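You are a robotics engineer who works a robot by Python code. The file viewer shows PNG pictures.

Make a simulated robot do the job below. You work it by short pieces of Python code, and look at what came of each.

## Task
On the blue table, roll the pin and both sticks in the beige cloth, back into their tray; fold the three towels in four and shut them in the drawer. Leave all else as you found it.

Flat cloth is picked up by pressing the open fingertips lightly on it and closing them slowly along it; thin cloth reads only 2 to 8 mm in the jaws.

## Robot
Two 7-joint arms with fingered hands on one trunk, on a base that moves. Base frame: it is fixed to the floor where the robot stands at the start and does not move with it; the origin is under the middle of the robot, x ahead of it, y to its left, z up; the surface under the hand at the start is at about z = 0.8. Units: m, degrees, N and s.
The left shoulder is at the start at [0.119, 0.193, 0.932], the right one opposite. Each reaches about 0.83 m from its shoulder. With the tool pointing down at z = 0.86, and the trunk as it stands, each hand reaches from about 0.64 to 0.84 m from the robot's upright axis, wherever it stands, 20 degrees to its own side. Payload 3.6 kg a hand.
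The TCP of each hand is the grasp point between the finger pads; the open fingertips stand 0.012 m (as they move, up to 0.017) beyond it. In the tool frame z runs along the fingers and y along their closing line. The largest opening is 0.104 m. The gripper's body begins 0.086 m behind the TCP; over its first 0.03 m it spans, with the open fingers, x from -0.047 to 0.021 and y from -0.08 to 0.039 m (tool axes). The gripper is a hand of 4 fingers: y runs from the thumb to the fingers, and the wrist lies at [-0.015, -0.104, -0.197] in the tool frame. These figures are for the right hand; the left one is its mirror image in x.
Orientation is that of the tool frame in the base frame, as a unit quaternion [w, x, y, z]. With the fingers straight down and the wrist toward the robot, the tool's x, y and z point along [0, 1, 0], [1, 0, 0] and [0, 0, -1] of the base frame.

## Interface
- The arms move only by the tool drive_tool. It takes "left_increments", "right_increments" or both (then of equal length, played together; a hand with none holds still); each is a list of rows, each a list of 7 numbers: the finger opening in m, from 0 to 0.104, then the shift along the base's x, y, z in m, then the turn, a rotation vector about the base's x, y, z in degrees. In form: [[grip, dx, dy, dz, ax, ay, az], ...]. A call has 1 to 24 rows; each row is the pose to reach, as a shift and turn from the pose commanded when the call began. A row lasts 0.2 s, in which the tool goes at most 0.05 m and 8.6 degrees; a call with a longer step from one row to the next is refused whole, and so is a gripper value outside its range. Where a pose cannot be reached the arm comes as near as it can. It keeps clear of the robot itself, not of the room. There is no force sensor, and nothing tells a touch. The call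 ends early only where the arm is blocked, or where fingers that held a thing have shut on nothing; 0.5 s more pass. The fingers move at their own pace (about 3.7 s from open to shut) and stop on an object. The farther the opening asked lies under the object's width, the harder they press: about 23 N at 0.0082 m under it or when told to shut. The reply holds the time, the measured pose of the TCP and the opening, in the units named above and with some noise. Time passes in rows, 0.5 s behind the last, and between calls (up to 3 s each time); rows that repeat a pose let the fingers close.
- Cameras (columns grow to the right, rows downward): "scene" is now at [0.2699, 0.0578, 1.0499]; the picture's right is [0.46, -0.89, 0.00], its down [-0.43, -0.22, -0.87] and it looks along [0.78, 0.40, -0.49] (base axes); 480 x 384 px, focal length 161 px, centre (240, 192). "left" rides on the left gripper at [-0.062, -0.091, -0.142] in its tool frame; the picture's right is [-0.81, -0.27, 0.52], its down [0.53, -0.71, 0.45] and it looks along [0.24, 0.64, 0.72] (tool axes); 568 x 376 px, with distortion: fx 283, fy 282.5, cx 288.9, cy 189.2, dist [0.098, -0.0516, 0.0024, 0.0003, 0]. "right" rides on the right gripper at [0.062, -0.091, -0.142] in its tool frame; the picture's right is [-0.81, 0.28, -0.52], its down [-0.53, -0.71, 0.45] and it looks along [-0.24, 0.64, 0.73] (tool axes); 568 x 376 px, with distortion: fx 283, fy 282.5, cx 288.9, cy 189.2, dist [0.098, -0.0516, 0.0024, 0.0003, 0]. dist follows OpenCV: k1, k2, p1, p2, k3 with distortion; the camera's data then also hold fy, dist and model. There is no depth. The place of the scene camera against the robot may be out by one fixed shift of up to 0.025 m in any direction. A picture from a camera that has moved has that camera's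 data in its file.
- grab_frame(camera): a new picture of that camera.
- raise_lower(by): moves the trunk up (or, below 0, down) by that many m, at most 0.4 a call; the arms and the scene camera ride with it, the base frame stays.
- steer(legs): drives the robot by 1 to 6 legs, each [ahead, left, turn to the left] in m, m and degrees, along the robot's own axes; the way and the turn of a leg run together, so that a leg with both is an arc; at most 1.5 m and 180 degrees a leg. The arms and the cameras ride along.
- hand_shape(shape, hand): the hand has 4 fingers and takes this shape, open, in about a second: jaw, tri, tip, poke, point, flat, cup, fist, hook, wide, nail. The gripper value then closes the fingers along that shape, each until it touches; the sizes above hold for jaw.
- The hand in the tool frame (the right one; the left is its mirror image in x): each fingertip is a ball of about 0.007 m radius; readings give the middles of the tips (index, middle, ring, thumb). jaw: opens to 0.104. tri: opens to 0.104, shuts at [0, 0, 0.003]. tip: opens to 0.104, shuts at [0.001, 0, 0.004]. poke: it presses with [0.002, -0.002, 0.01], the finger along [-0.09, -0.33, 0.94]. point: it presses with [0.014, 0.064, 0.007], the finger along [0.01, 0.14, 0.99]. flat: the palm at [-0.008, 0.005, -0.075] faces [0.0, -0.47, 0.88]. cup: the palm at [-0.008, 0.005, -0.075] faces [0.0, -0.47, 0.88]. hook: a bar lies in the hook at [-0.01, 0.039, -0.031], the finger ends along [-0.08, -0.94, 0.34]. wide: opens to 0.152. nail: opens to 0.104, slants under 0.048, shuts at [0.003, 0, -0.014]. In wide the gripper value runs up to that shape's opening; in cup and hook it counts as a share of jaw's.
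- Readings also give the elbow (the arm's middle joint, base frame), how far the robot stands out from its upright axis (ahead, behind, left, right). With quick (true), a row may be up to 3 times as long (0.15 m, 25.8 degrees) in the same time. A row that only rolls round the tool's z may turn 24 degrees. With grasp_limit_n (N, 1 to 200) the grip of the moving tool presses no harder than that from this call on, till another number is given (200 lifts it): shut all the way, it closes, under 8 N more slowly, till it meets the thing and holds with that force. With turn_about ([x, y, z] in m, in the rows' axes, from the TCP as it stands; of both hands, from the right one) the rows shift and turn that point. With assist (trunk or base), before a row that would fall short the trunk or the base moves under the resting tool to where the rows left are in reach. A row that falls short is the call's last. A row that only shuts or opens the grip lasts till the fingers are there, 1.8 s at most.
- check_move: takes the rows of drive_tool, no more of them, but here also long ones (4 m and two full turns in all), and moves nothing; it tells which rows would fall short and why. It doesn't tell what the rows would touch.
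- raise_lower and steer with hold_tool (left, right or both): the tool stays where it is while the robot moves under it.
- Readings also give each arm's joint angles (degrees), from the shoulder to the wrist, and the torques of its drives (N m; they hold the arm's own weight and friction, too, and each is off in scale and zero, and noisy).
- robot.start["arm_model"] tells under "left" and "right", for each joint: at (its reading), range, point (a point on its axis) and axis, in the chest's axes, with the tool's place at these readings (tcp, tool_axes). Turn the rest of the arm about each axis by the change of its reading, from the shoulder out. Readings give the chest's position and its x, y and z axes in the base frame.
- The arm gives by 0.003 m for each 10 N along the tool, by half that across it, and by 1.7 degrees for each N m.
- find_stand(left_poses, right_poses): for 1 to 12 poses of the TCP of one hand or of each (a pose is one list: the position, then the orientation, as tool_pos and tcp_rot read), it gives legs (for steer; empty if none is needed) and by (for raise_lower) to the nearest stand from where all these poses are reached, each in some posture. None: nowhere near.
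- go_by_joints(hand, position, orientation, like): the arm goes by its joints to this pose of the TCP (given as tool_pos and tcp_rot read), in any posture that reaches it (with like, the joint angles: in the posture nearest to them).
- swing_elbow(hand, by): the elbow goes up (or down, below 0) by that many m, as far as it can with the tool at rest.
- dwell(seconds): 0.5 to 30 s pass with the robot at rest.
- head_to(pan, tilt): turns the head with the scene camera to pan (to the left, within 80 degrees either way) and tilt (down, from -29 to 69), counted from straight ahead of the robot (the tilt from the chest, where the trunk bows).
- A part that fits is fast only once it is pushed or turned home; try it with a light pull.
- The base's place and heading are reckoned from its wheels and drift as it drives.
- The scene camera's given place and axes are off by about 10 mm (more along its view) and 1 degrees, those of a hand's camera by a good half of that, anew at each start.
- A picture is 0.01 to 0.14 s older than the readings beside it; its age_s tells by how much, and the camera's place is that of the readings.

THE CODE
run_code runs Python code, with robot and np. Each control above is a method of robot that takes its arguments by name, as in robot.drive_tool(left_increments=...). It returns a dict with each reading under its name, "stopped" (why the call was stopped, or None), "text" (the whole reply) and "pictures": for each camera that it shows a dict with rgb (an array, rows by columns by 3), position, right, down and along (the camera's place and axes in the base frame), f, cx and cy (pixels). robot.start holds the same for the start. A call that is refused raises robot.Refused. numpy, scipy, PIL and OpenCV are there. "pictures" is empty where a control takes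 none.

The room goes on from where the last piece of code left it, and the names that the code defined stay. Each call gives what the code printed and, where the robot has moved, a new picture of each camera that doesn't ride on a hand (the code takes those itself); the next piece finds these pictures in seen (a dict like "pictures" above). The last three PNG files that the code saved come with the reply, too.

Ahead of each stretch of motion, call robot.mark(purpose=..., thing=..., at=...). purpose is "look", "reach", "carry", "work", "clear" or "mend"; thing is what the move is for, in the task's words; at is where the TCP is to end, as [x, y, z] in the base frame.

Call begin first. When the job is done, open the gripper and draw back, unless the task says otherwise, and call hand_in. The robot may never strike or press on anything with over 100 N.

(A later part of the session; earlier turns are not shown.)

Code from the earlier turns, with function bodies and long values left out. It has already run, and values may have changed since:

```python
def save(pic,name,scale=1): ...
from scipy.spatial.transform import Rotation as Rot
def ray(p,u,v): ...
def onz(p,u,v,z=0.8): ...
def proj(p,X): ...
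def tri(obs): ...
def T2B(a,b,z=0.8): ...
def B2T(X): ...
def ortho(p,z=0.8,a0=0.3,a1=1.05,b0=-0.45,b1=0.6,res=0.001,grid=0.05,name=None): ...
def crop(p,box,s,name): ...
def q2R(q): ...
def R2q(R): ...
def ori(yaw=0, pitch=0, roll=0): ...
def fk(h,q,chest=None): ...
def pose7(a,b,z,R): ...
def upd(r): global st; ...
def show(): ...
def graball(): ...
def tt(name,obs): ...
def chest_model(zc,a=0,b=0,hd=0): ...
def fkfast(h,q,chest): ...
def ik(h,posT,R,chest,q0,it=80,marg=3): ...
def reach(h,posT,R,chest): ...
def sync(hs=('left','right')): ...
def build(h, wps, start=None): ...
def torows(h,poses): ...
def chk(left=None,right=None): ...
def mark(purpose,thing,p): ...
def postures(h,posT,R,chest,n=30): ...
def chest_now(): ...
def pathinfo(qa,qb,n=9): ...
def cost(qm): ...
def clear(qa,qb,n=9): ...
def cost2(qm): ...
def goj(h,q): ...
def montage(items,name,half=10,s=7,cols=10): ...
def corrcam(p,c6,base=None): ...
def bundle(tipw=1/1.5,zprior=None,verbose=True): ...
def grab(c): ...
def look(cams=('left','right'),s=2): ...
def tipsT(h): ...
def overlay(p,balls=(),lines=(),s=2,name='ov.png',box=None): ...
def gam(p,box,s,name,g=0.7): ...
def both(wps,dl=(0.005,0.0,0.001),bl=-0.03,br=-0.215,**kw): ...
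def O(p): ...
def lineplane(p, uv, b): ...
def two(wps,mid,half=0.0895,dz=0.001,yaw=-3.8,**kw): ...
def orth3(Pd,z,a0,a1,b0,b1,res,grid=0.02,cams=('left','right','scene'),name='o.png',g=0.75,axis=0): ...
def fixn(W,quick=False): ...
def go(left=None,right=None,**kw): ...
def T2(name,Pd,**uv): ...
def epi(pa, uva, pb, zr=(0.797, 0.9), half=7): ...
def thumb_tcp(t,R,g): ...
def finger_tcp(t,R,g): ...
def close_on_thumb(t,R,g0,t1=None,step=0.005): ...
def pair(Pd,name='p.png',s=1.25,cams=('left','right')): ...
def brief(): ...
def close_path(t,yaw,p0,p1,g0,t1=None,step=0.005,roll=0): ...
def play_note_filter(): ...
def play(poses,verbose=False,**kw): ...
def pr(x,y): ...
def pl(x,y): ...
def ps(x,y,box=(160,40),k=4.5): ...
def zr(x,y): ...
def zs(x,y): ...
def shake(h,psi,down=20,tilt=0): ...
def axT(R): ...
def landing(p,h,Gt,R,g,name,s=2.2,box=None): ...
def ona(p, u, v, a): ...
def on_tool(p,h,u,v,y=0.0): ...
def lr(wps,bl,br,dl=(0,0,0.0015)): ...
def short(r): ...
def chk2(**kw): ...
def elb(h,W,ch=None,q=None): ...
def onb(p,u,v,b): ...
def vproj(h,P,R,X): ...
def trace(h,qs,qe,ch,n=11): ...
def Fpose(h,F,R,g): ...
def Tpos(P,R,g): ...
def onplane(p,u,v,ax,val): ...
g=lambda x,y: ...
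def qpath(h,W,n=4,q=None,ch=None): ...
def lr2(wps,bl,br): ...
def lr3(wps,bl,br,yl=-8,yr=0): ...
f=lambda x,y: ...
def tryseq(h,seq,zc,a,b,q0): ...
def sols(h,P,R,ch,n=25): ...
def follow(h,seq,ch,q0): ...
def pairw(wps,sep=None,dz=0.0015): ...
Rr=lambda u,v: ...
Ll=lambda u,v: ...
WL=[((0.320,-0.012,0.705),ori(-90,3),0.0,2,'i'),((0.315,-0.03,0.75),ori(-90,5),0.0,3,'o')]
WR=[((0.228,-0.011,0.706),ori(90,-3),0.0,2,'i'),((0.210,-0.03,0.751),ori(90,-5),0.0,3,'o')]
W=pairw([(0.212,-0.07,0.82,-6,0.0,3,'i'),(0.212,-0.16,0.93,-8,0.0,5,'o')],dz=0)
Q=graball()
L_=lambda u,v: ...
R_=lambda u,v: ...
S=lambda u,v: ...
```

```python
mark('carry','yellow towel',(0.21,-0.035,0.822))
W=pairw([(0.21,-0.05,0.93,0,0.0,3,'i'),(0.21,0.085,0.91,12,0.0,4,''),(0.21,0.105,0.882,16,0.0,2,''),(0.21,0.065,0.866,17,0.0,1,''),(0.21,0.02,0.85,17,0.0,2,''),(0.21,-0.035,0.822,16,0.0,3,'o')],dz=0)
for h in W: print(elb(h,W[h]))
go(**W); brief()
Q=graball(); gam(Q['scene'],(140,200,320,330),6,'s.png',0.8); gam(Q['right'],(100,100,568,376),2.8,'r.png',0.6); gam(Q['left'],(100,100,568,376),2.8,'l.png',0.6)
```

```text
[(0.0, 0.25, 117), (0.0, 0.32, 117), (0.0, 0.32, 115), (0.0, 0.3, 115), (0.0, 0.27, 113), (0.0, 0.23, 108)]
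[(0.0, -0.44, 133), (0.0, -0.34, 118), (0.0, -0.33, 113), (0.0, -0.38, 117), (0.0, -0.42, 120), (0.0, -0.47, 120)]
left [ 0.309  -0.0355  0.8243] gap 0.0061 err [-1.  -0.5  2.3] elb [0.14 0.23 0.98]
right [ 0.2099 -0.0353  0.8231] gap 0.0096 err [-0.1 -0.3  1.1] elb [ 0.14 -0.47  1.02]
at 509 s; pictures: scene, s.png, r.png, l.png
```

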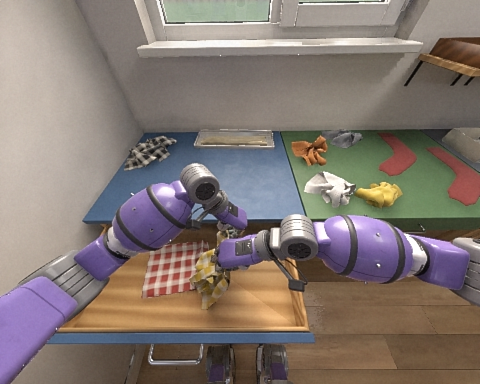

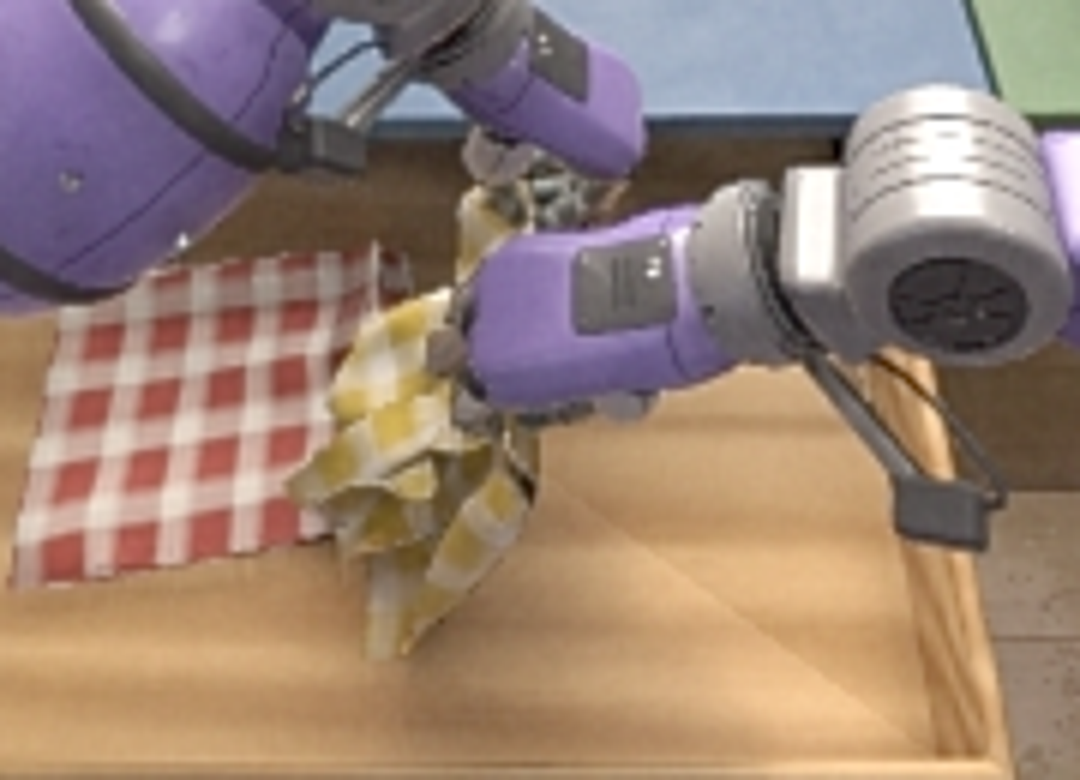

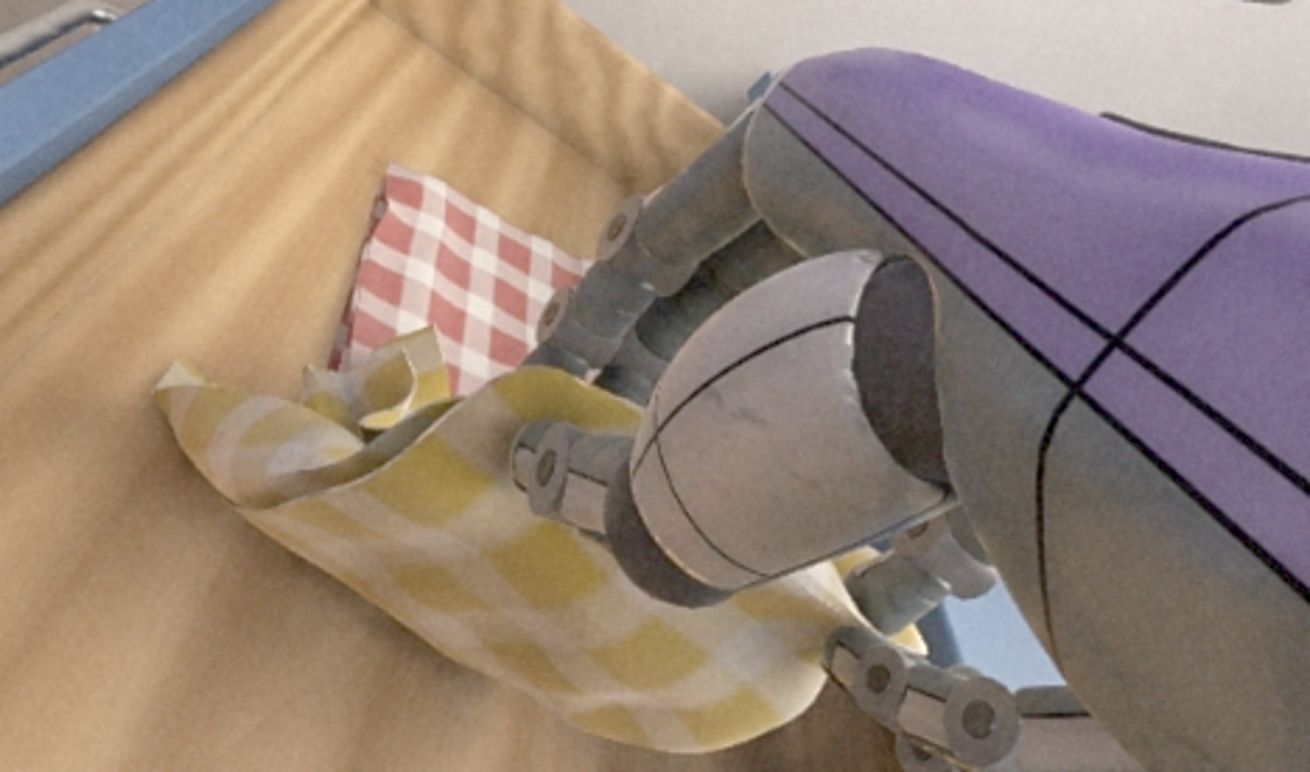

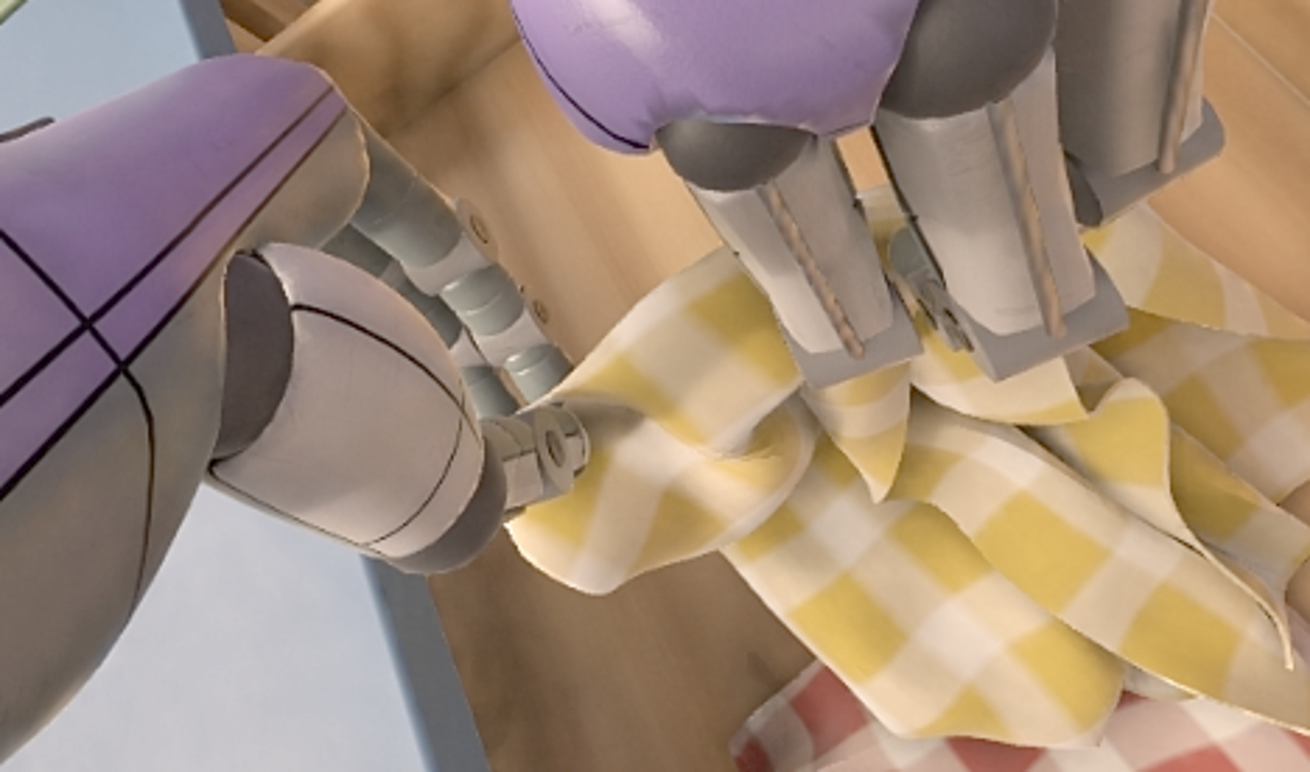

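```python
mark('mend','yellow towel',(0.40,0.0,1.08))
WL=[((0.315,-0.03,0.90),ori(-90,-8),0.0,3,'i'),((0.34,-0.025,0.99),ori(-90,0),0.0,3,''),((0.37,-0.02,1.04),ori(-88,5),0.0,3,''),((0.43,0.01,1.08),ori(-70,20),0.0,4,'o')]
WR=[((0.217,-0.03,0.90),ori(90,8),0.0,3,'i'),((0.242,-0.025,0.99),ori(90,3),0.035,3,''),((0.268,-0.025,1.045),ori(90,5),0.035,3,''),((0.275,-0.085,1.09),ori(80,20),0.035,4,'o')]
print(elb('left',WL),elb('right',WR)); print(chk2(left=WL,right=WR))
```

```text
[(0.0, 0.24, 114), (0.0, 0.25, 112), (0.0, 0.24, 106), (0.0, 0.26, 103)] [(0.0, -0.44, 129), (0.0, -0.41, 128), (0.0, -0.41, 123), (0.0, -0.5, 134)]
every row is in reach
at 509 s; pictures: scene
```

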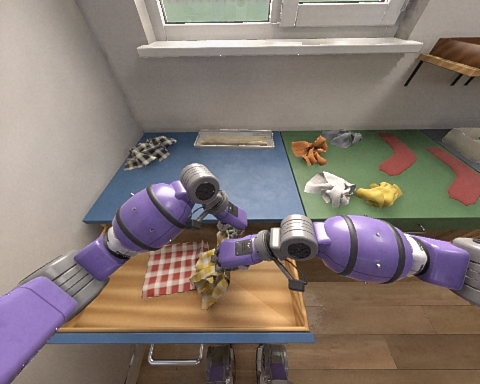

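```python
go(left=WL,right=WR); show()
Q=graball(); gam(Q['scene'],(120,60,360,300),4,'s.png',0.8); pair(Q)
```

```text
left pos [0.4299 0.0097 1.082 ] ypr [-69.7  19.8  -0. ] gap 0.0061 elbow [0.1885 0.2552 1.039 ] q [69.9, 30.2, -15.7, 103.4, 82.9, -87.0, -27.2]
right pos [ 0.275  -0.0854  1.0914] ypr [80.2 19.8 -0.3] gap 0.0355 elbow [ 0.1824 -0.501   1.12  ] q [85.5, 48.9, -50.0, 134.5, 89.3, -58.4, -1.3]
robot [-0.0828 -0.0924] 0.6 chest [-0.0422 -0.0898  1.2186] bow 24.3 travel [-0.44, 0.096] out [0.56, 0.26, 0.42, 0.49] head [0.0, 50.0] t 511.6 stopped None
at 512 s; pictures: scene, s.png, p.png
```

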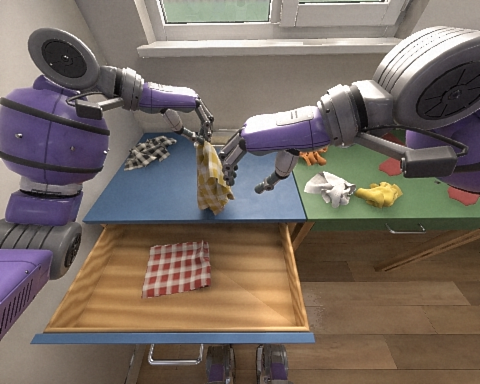

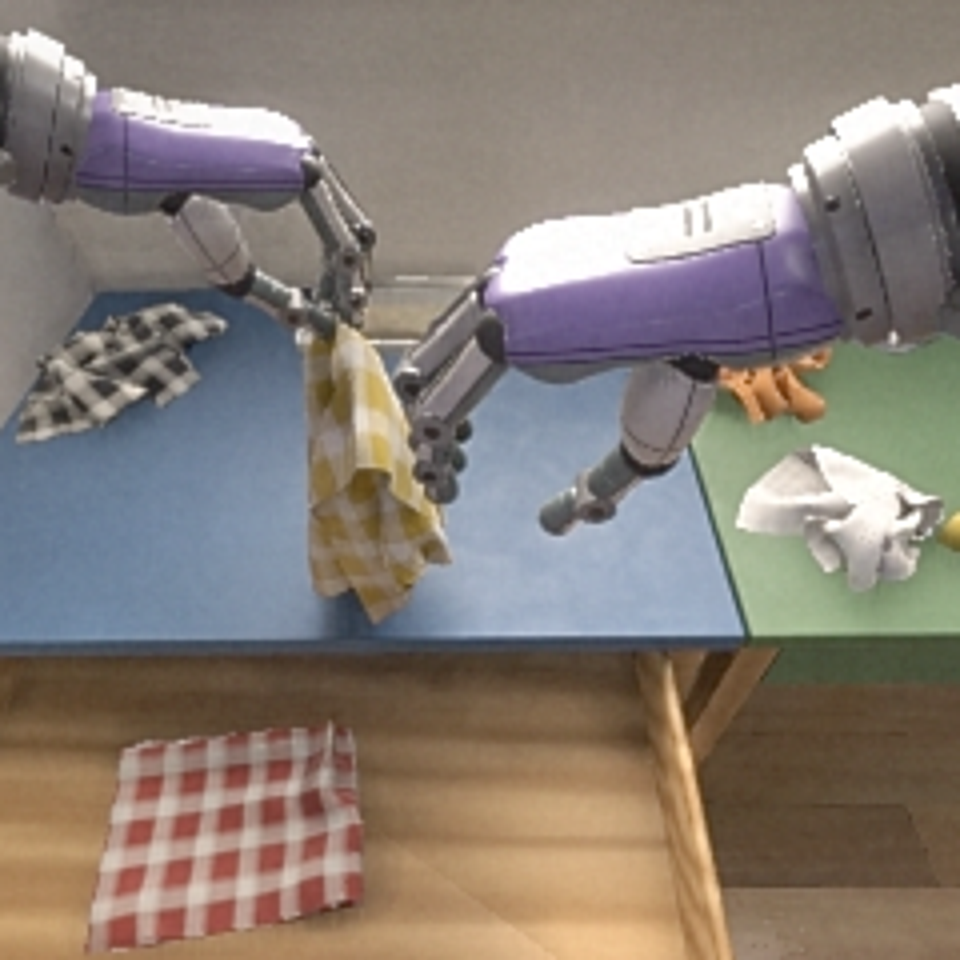

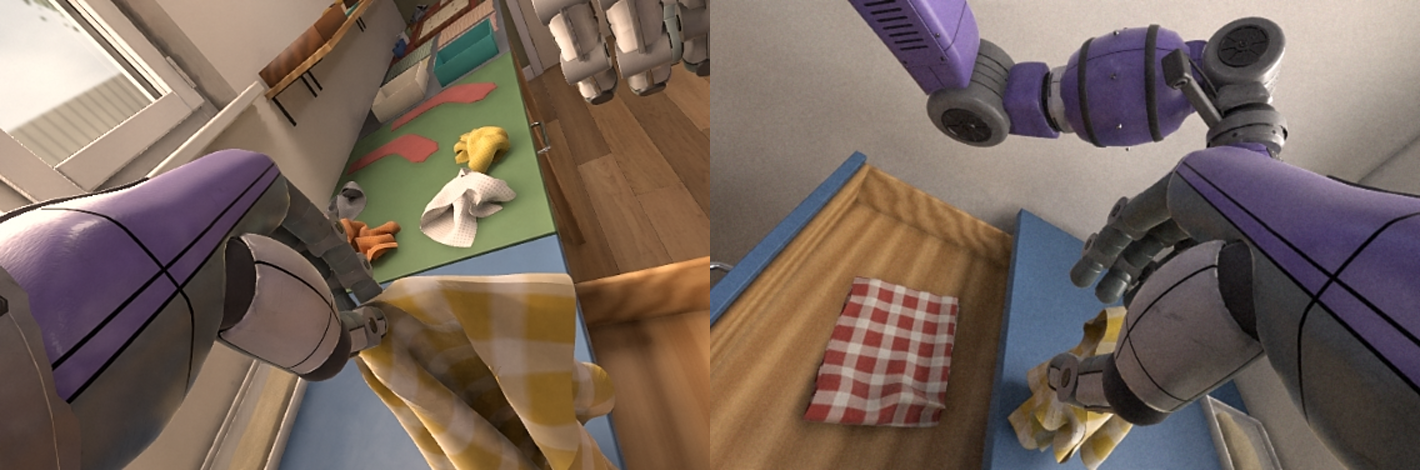

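```python
WL=[((0.49,0.025,1.18),ori(-45,42),0.0,5,'i'),((0.54,0.03,1.29),ori(-25,60),0.0,5,'o')]
WR=[((0.36,-0.13,1.04),ori(62,35),0.04,5,'i'),((0.43,-0.10,0.99),shake('right',50,22),0.045,8,'o')]
qpath('left',WL,3); qpath('right',WR,4); print(chk2(left=WL,right=WR))
print(axT(shake('right',50,22)).round(2), axT(ori(62,35)).round(2))
```

```text
[0.45  0.015 1.113] 0.0 [ 69.  30. -12. 106.  79. -81. -23.] [0.18 0.26 1.04]
[0.47  0.02  1.147] 0.0 [ 68.  29.  -9. 108.  74. -75. -17.] [0.18 0.25 1.03]
[0.49  0.025 1.18 ] 0.0 [ 68.  28.  -7. 111.  66. -69. -10.] [0.19 0.25 1.03]
[0.507 0.027 1.217] 0.0 [ 70.  25.  -7. 112.  58. -65.  -5.] [0.2  0.24 1.03]
[0.523 0.028 1.253] 0.0 [ 72.  22.  -7. 113.  47. -62.   0.] [0.21 0.22 1.04]
[0.54 0.03 1.29] 0.0 [ 75.  18.  -8. 113.  36. -59.   5.] [0.22 0.2  1.04]
[ 0.296 -0.096  1.078] 0.0 [ 80.  53. -49. 134.  86. -52.  -3.] [ 0.16 -0.52  1.11]
[ 0.318 -0.108  1.065] 0.0 [ 74.  56. -48. 133.  83. -45.  -5.] [ 0.14 -0.53  1.1 ]
[ 0.339 -0.119  1.052] 0.0 [ 69.  58. -47. 131.  80. -38.  -6.] [ 0.12 -0.54  1.09]
[ 0.36 -0.13  1.04] 0.0 [ 64.  60. -46. 129.  77. -31.  -7.] [ 0.11 -0.54  1.09]
[ 0.378 -0.122  1.028] 0.0 [ 48.  52. -36. 130.  47. -29.  30.] [ 0.08 -0.52  1.03]
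[ 0.395 -0.115  1.015] 0.0 [ 32.  33. -24. 131.  26. -38.  50.] [ 0.04 -0.44  0.95]
[ 0.412 -0.108  1.002] 0.0 [ 24.  11. -18. 131.   8. -48.  62.] [ 0.01 -0.33  0.9 ]
[ 0.43 -0.1   0.99] 0.0 [ 20. -11. -16. 128. -10. -53.  73.] [-0.02 -0.22  0.9 ]
every row is in reach
[[ 0.24  0.29  0.93]
 [ 0.77 -0.64 -0.  ]
 [ 0.6   0.71 -0.37]] [[-0.88  0.47 -0.  ]
 [ 0.38  0.72  0.57]
 [ 0.27  0.51 -0.82]]
at 514 s; pictures: scene
```

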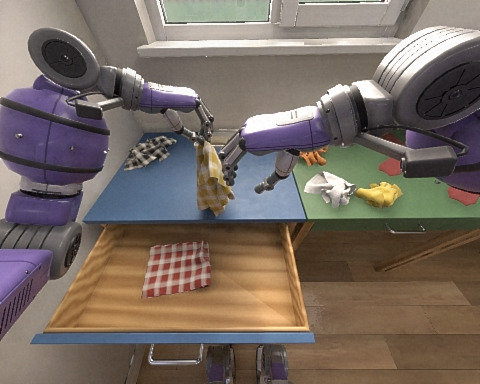

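```python
mark('reach','yellow towel corner',(0.43,-0.10,0.99))
go(left=WL,right=WR); show()
Q=graball(); gam(Q['scene'],(130,20,310,220),5,'s.png',0.8); gam(Q['right'],(0,0,568,376),2.2,'r.png',0.7); gam(Q['left'],(0,0,568,376),2.2,'l.png',0.7)
```

```text
left pos [0.5393 0.0298 1.292 ] ypr [-24.9  59.8  -0.2] gap 0.0061 elbow [0.2233 0.1949 1.044 ] q [75.1, 17.4, -7.3, 112.8, 35.2, -60.6, 4.8]
right pos [ 0.4297 -0.0997  0.991 ] ypr [-39.1   0.7  68.3] gap 0.0438 elbow [ 0.0098 -0.2914  0.899 ] q [25.3, 4.0, -24.6, 128.1, -14.5, -56.6, 92.6]
robot [-0.0828 -0.0925] 0.6 chest [-0.0421 -0.0896  1.2184] bow 24.3 travel [-0.44, 0.096] out [0.65, 0.26, 0.35, 0.27] head [0.0, 50.0] t 518.7 stopped None
at 519 s; pictures: scene, s.png, r.png, l.png
```

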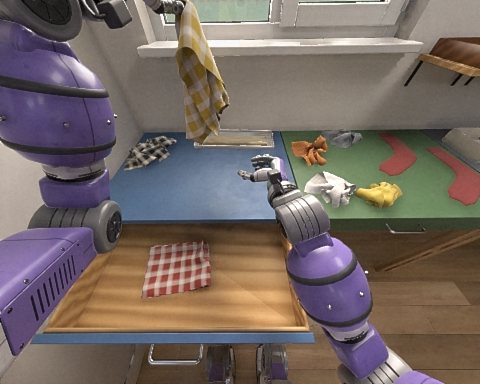

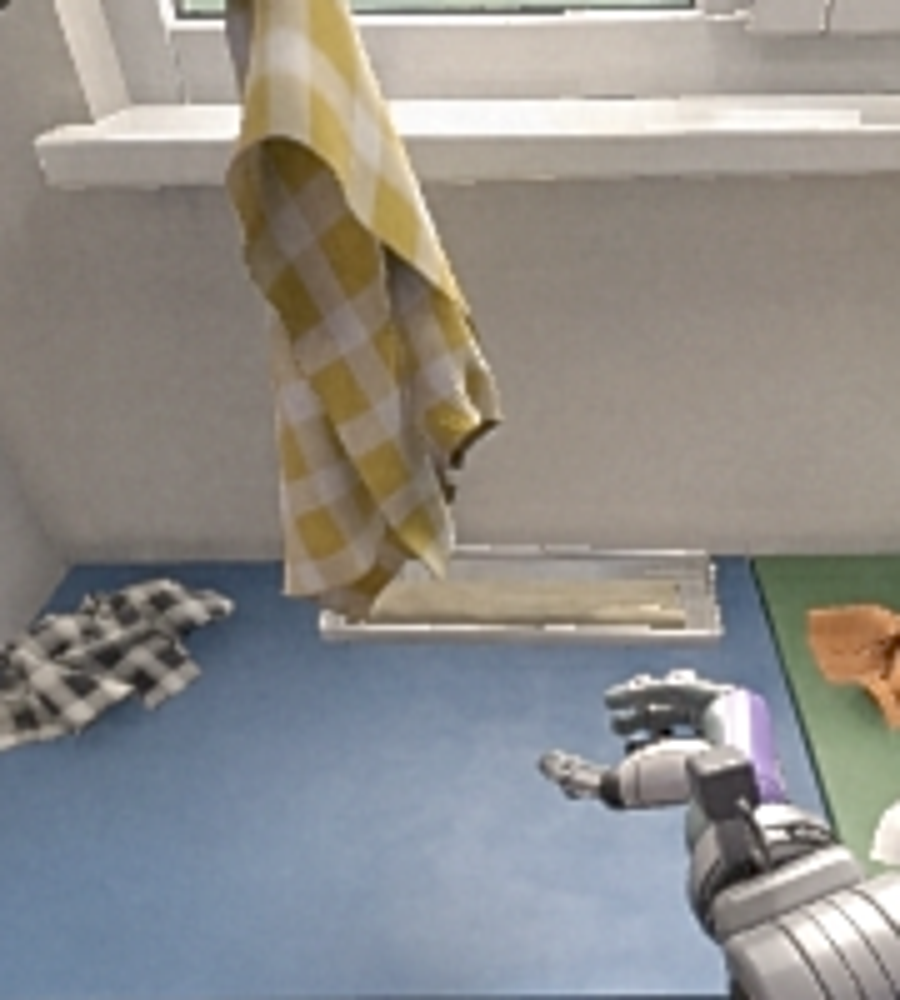

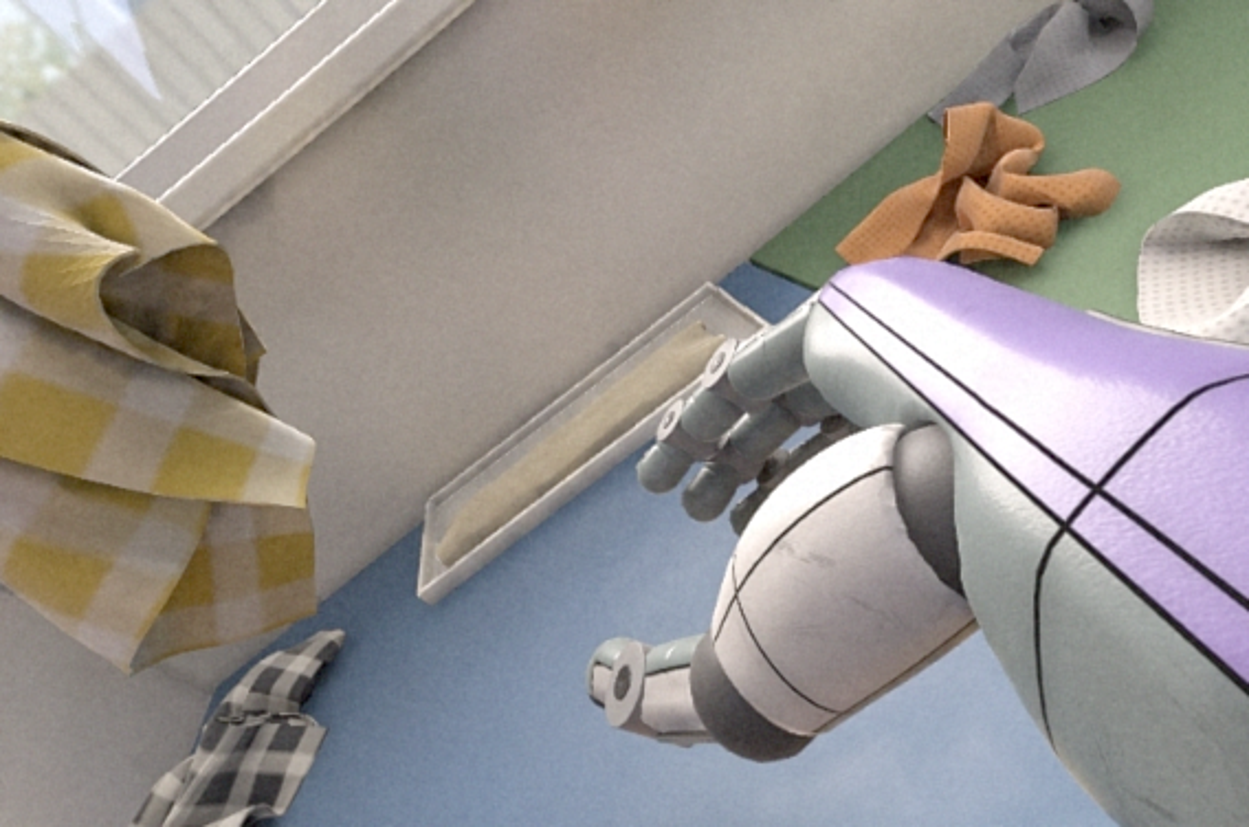

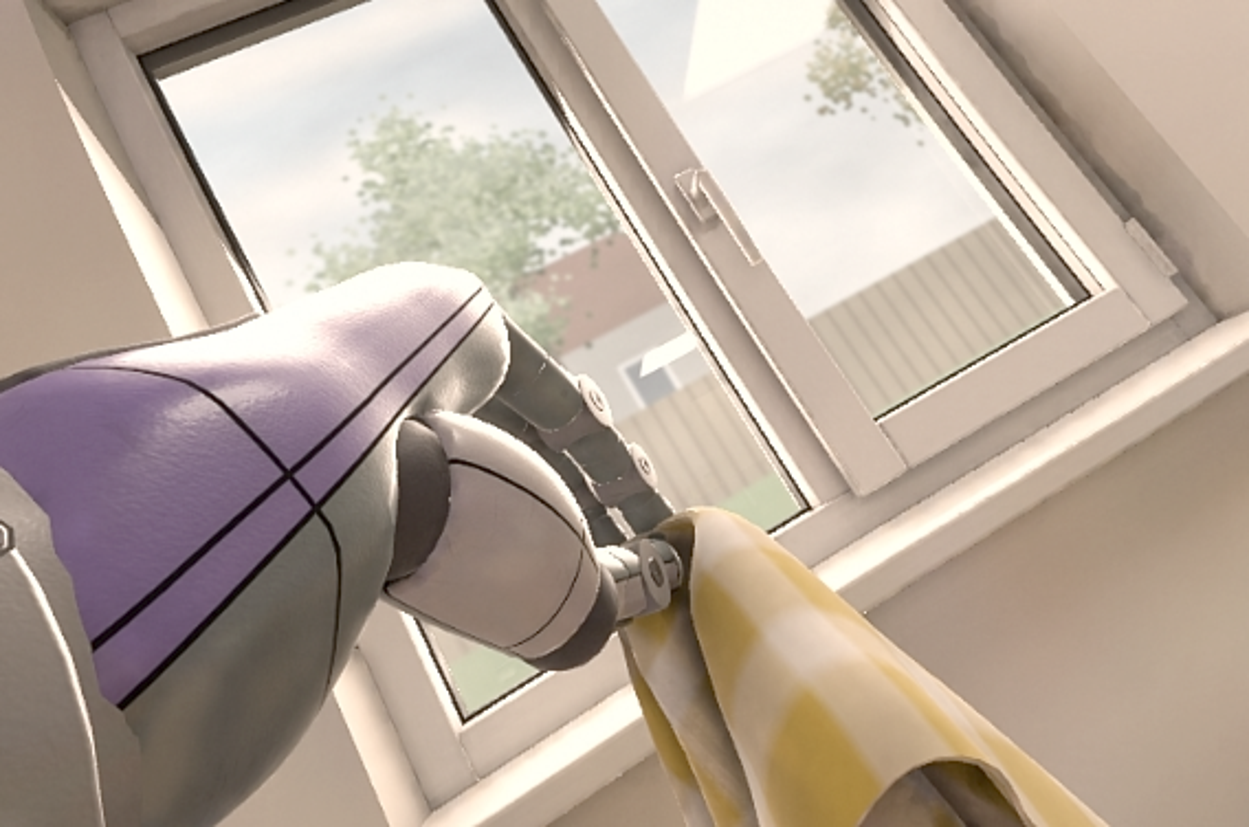

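```python
S=lambda u,v:(Q['scene'],130+u/5,20+v/5); R_=lambda u,v:(Q['right'],u/2.2,v/2.2)
tt('c1',[S(443,581),R_(306,507)]); tt('c1b',[S(453,535),R_(314,440)]); tt('c1 edge',[S(385,525),R_(160,497)])
tt('c2',[S(365,620),R_(318,612)]); tt('c3',[S(287,597),R_(132,672)]); tt('c4',[S(450,500),R_(266,352)]); tt('c5',[S(500,420),R_(225,250)])
gam(Q['right'],(0,90,190,320),5,'r.png',0.6); gam(Q['scene'],(180,90,240,150),16,'s.png',0.7)
```

```text
c1 [ 0.5008 -0.0194  1.0446] [0.0028 0.0028]
c1b [ 0.5387 -0.0225  1.0512] [0.0036 0.0036]
c1 edge [0.5105 0.0097 1.0731] [0.0028 0.0028]
c2 [0.5466 0.0405 0.9914] [0.0022 0.0022]
c3 [0.5138 0.0736 1.0317] [0.0001 0.0001]
c4 [ 0.5386 -0.0296  1.0787] [0.005 0.005]
c5 [ 0.5429 -0.0534  1.1134] [0.0035 0.0035]
at 519 s; pictures: r.png, s.png
```

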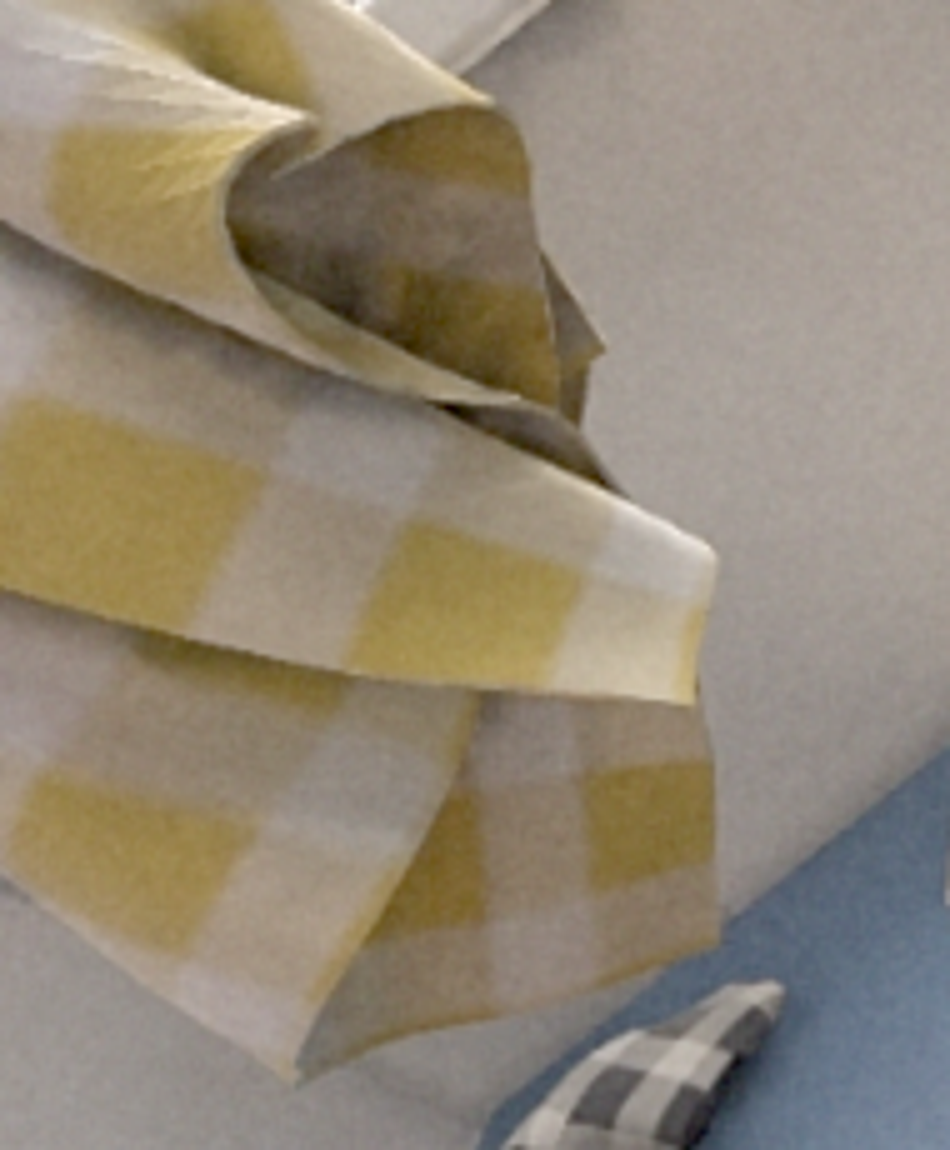

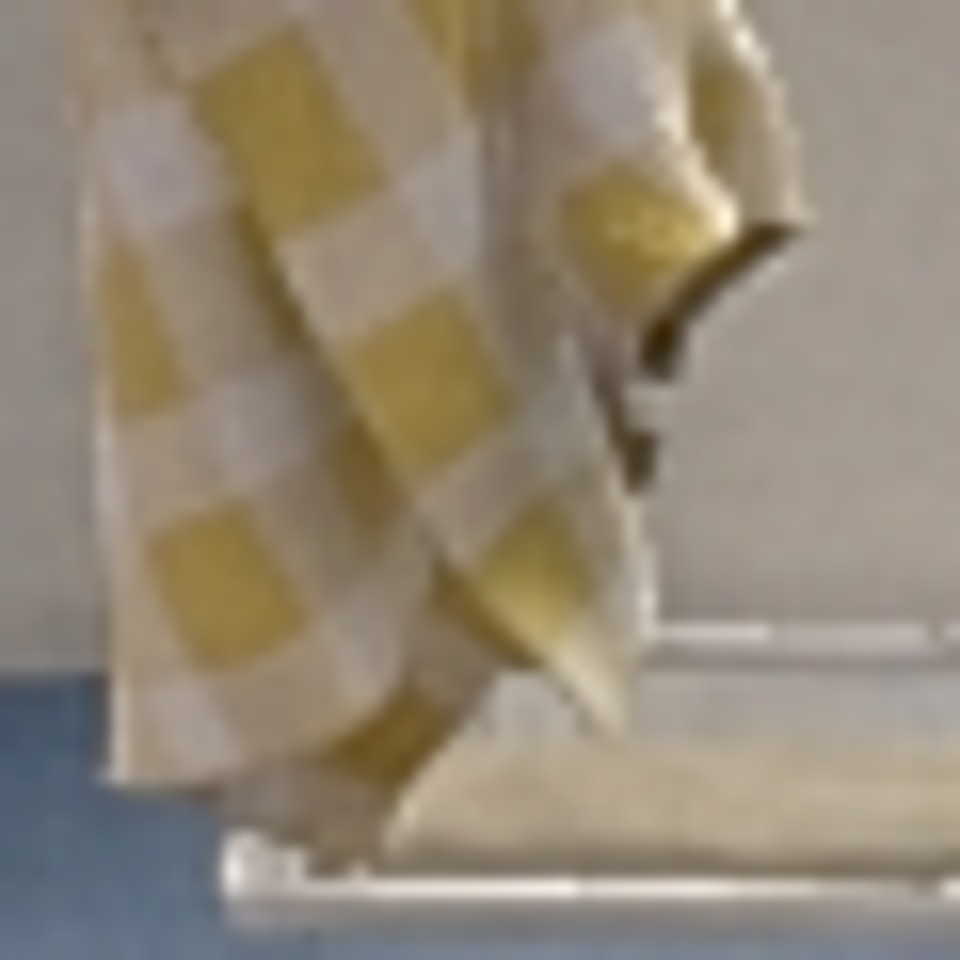

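```python
def rayT(p,u,v):
    X=B2T(onz(p,u,v,-5.0)) if False else None
    o=B2T(np.array(p['position'])); q=onplane(p,u,v,0,1.5); d=q-o
    return o,d/np.linalg.norm(d)
def linedir(p1,a1,a2,p2,b1,b2):
    n1=np.cross(rayT(p1,*a1)[1],rayT(p1,*a2)[1]); n2=np.cross(rayT(p2,*b1)[1],rayT(p2,*b2)[1])
    d=np.cross(n1,n2); s=np.linalg.norm(d)/np.linalg.norm(n1)/np.linalg.norm(n2); d/=np.linalg.norm(d)
    return d*np.sign(d[2]),s
print(linedir(Q['scene'],(180+385/16,90+860/16),(180+500/16,90+670/16),Q['right'],(720/5,90+945/5),(703/5,90+705/5)))
print(linedir(Q['scene'],(180+380/16,90+870/16),(180+215/16,90+795/16),Q['right'],(720/5,90+945/5),(450/5,90+1025/5)))
tt('c2',[(Q['scene'],180+378/16,90+868/16),(Q['right'],720/5,90+945/5)])
```

```text
(array([ 0.3422, -0.5999,  0.7232]), np.float64(0.36230913306640655))
(array([-0.5367,  0.458 ,  0.7086]), np.float64(0.0459303499753419))
c2 [0.5405 0.0372 0.9941] [0.0024 0.0024]
at 519 s; pictures: none, as the robot has not moved
```

```python
RG=shake('right',98,6)
WR=[((0.535,-0.06,0.99),shake('right',90,10),0.05,6,'i'),((0.543,0.0,1.003),RG,0.05,3,''),((0.540,0.032,1.021),RG,0.05,3,'o')]
qpath('right',WR,2); print(chk2(right=WR))
mark('reach','yellow towel corner',(0.540,0.032,1.021))
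go(right=WR); brief()
Q=graball(); gam(Q['scene'],(160,80,280,200),8,'s.png',0.7); gam(Q['right'],(100,60,468,376),3,'r.png',0.6)
```

```text
[ 0.483 -0.08   0.99 ] 0.0 [ 41.  19. -27. 111.  22. -39.  85.] [ 0.09 -0.37  0.93]
[ 0.535 -0.06   0.99 ] 0.0 [ 68.  29. -52.  80. 106. -19.  27.] [ 0.19 -0.41  1.02]
[ 0.539 -0.03   0.996] 0.0 [ 68.  23. -48.  74. 110. -25.  19.] [ 0.2  -0.38  1.01]
[0.543 0.    1.003] 0.0 [ 70.  16. -45.  66. 114. -30.  13.] [ 0.21 -0.35  1.01]
[0.542 0.016 1.012] 0.0 [ 71.  15. -47.  67. 112. -28.  16.] [ 0.22 -0.34  1.02]
[0.54  0.032 1.021] 0.0 [ 73.  14. -50.  68. 110. -26.  19.] [ 0.22 -0.34  1.02]
every row is in reach
left [0.5394 0.0298 1.2919] gap 0.0061 err [-0.6 -0.2  1.9] elb [0.22 0.2  1.04]
right [0.5402 0.0326 1.0219] gap 0.049 err [0.2 0.6 0.9] elb [ 0.23 -0.34  1.03]
at 523 s; pictures: scene, s.png, r.png
```

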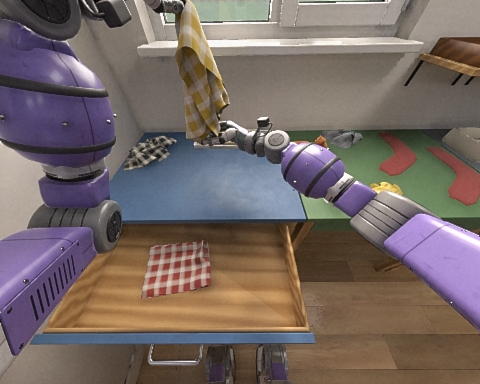

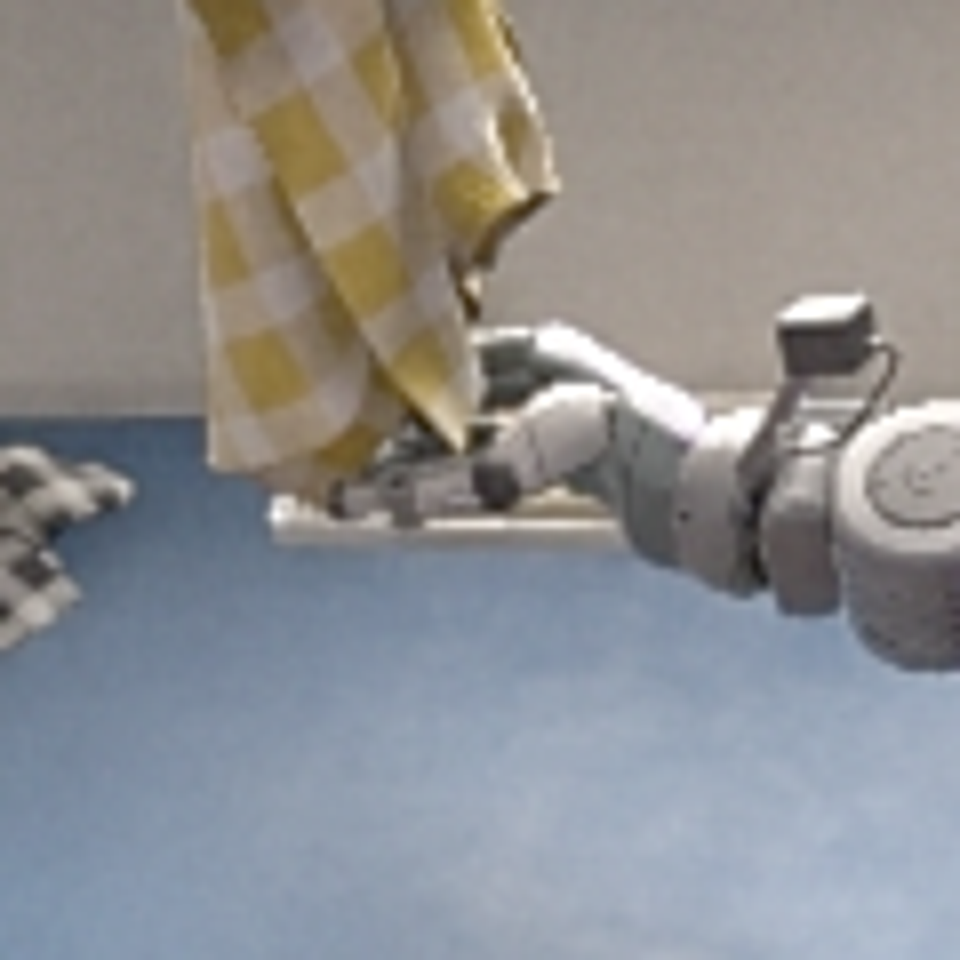

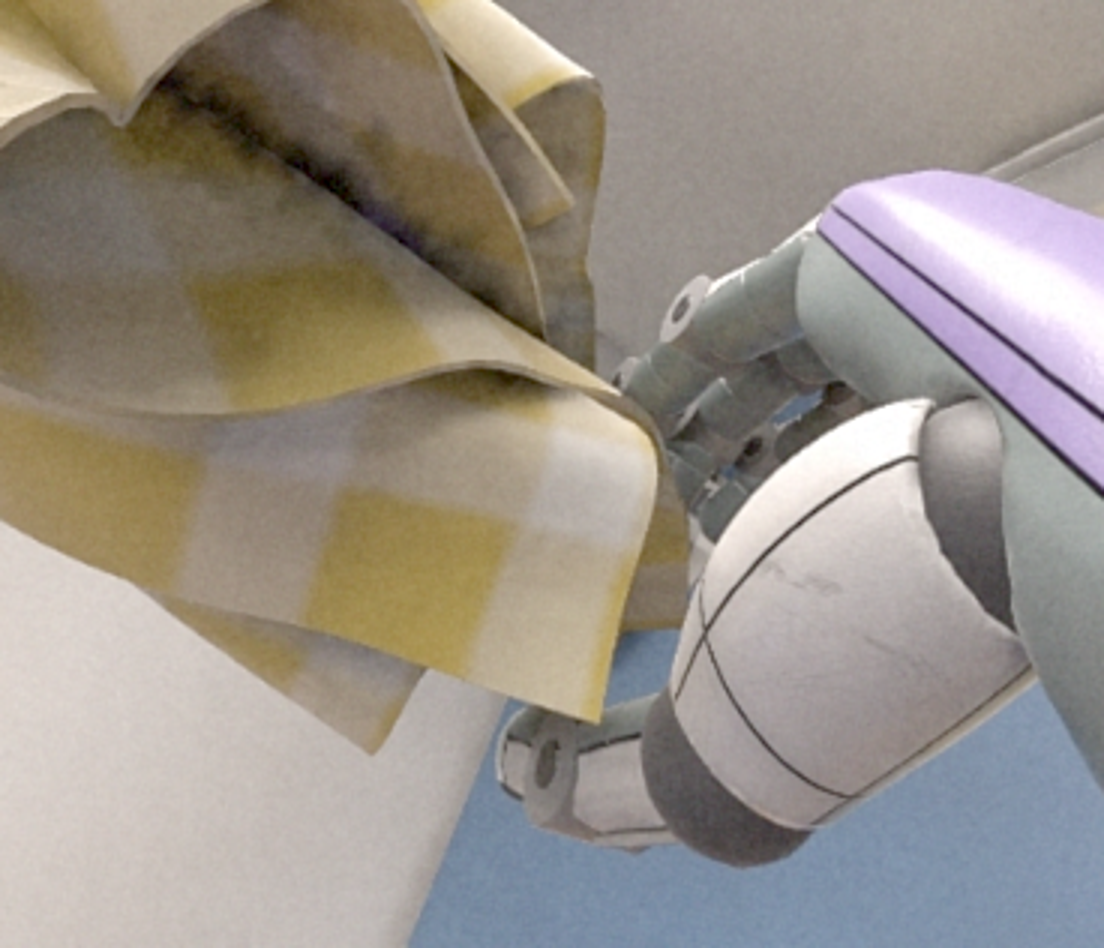

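```python
go(right=[((0.541,0.035,1.021),RG,0.0,10,'')],grasp_limit_n=14); brief()
Q=graball(); gam(Q['scene'],(160,80,280,200),8,'s.png',0.7); gam(Q['right'],(100,60,468,376),3,'r.png',0.6)
```

```text
left [0.5394 0.0298 1.2919] gap 0.0061 err [-0.6 -0.2  1.9] elb [0.22 0.2  1.04]
right [0.5411 0.0347 1.0219] gap 0.0 err [ 0.1 -0.3  0.9] elb [ 0.23 -0.34  1.03]
at 528 s; pictures: scene, s.png, r.png
```

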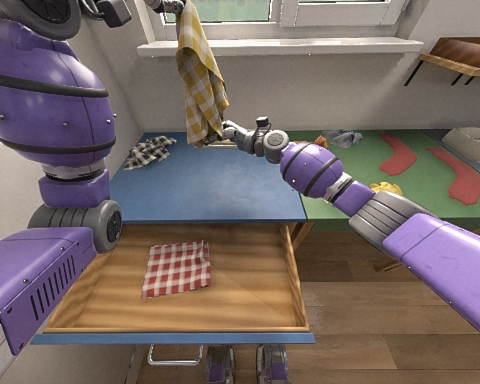

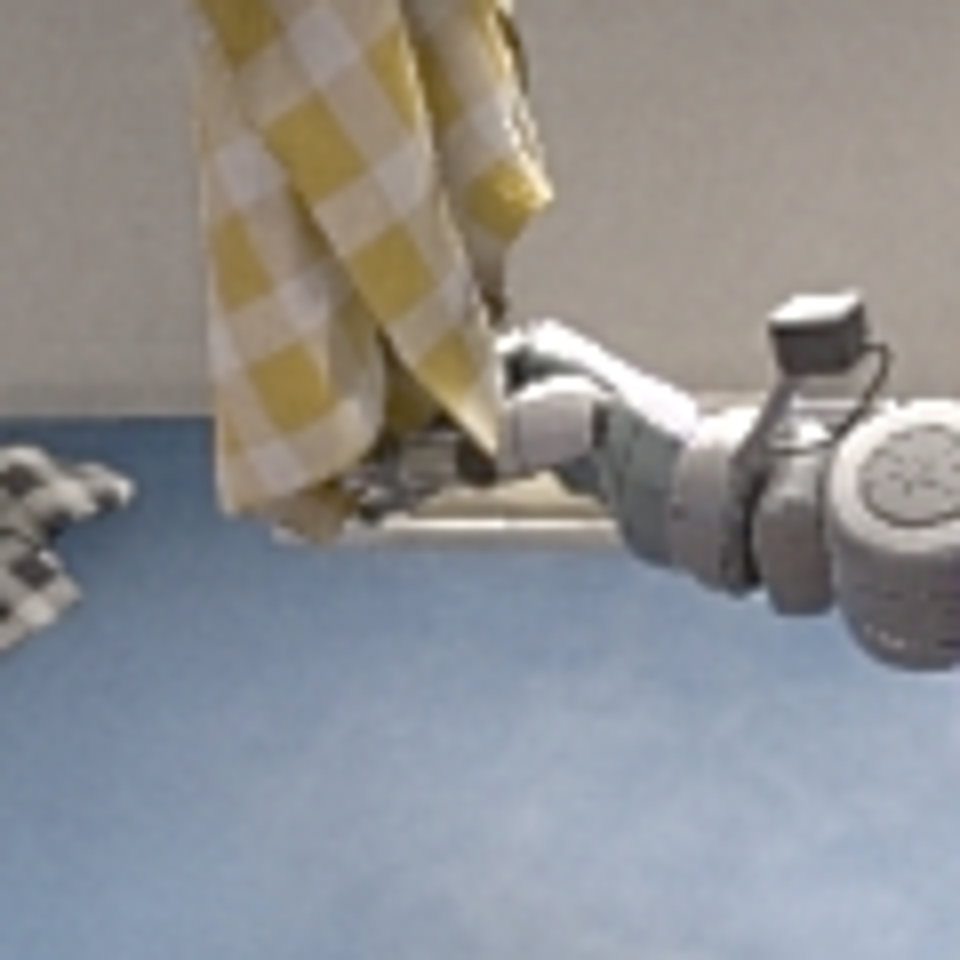

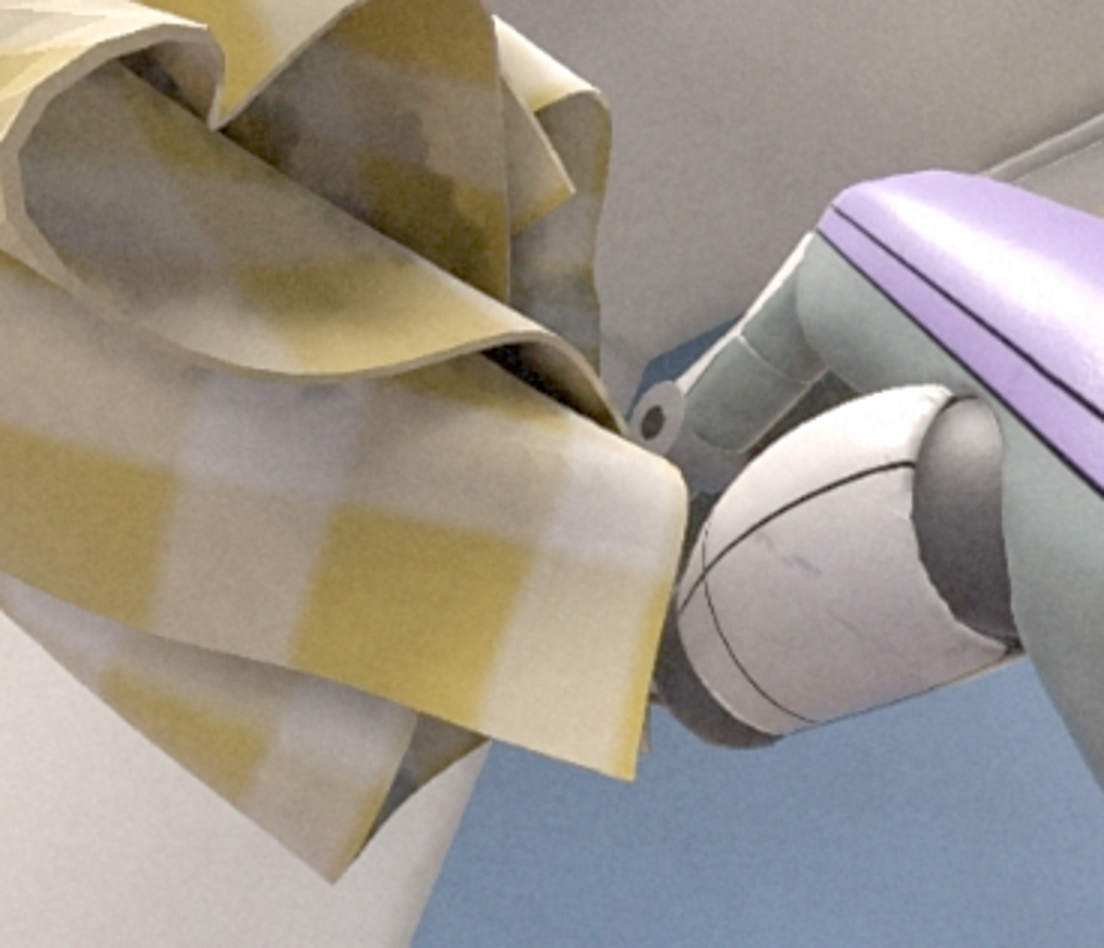

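```python
Rend=ori(5,62)
Rm=Rot.from_rotvec((Rend*RG.inv()).as_rotvec()*0.5)*RG
WR=[((0.545,-0.05,1.06),Rot.from_rotvec((Rend*RG.inv()).as_rotvec()*0.2)*RG,0.0,4,'i'),((0.555,-0.11,1.17),Rot.from_rotvec((Rend*RG.inv()).as_rotvec()*0.6)*RG,0.0,6,'o')]
WL=[((0.54,0.04,1.26),ori(-25,58),0.0,4,'i'),((0.54,0.07,1.17),ori(-28,45),0.0,6,'o')]
qpath('right',WR+[((0.56,-0.02,1.34),Rend)],3); print(chk2(left=WL,right=WR))
mark('carry','yellow towel corner',(0.555,-0.11,1.17))
go(left=WL,right=WR); brief()
Q=graball(); gam(Q['scene'],(120,0,360,220),4,'s.png',0.7); pair(Q)
```

```text
[0.542 0.007 1.034] 0.0 [ 80.  24. -63.  76. 111. -16.  26.] [ 0.23 -0.38  1.05]
[ 0.544 -0.022  1.047] 0.0 [ 89.  32. -76.  83. 102.  -7.  42.] [ 0.24 -0.42  1.1 ]
[ 0.545 -0.05   1.06 ] 0.0 [ 112.   36. -108.   89.  114.   11.   45.] [ 0.25 -0.44  1.19]
[ 0.548 -0.07   1.097] 0.0 [ 134.   33. -131.   98.  142.   25.   25.] [ 0.24 -0.43  1.29]
[ 0.552 -0.09   1.133] 0.0 [ 149.   28. -143.  104.  157.   34.   13.] [ 0.23 -0.41  1.35]
[ 0.555 -0.11   1.17 ] 0.018 [ 153.   29. -144.  107.  161.   39.    0.] [ 0.21 -0.42  1.37]
[ 0.557 -0.08   1.227] 0.055 [ 157.   25. -144.  106.  161.   44.   -6.] [ 0.21 -0.39  1.39]
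[ 0.558 -0.05   1.283] 0.088 [ 161.   20. -144.  103.  161.   48.  -14.] [ 0.2  -0.37  1.41]
[ 0.56 -0.02  1.34] 0.116 [ 163.   14. -144.   98.  161.   51.  -22.] [ 0.2  -0.34  1.43]
every row is in reach
left [0.5394 0.07   1.1723] gap 0.0061 err [-0.6 -0.   2.3] elb [0.18 0.24 1.01]
right [ 0.5546 -0.11    1.1718] gap 0.0 err [-0.4  0.   1.8] elb [ 0.22 -0.43  1.07]
at 532 s; pictures: scene, s.png, p.png
```

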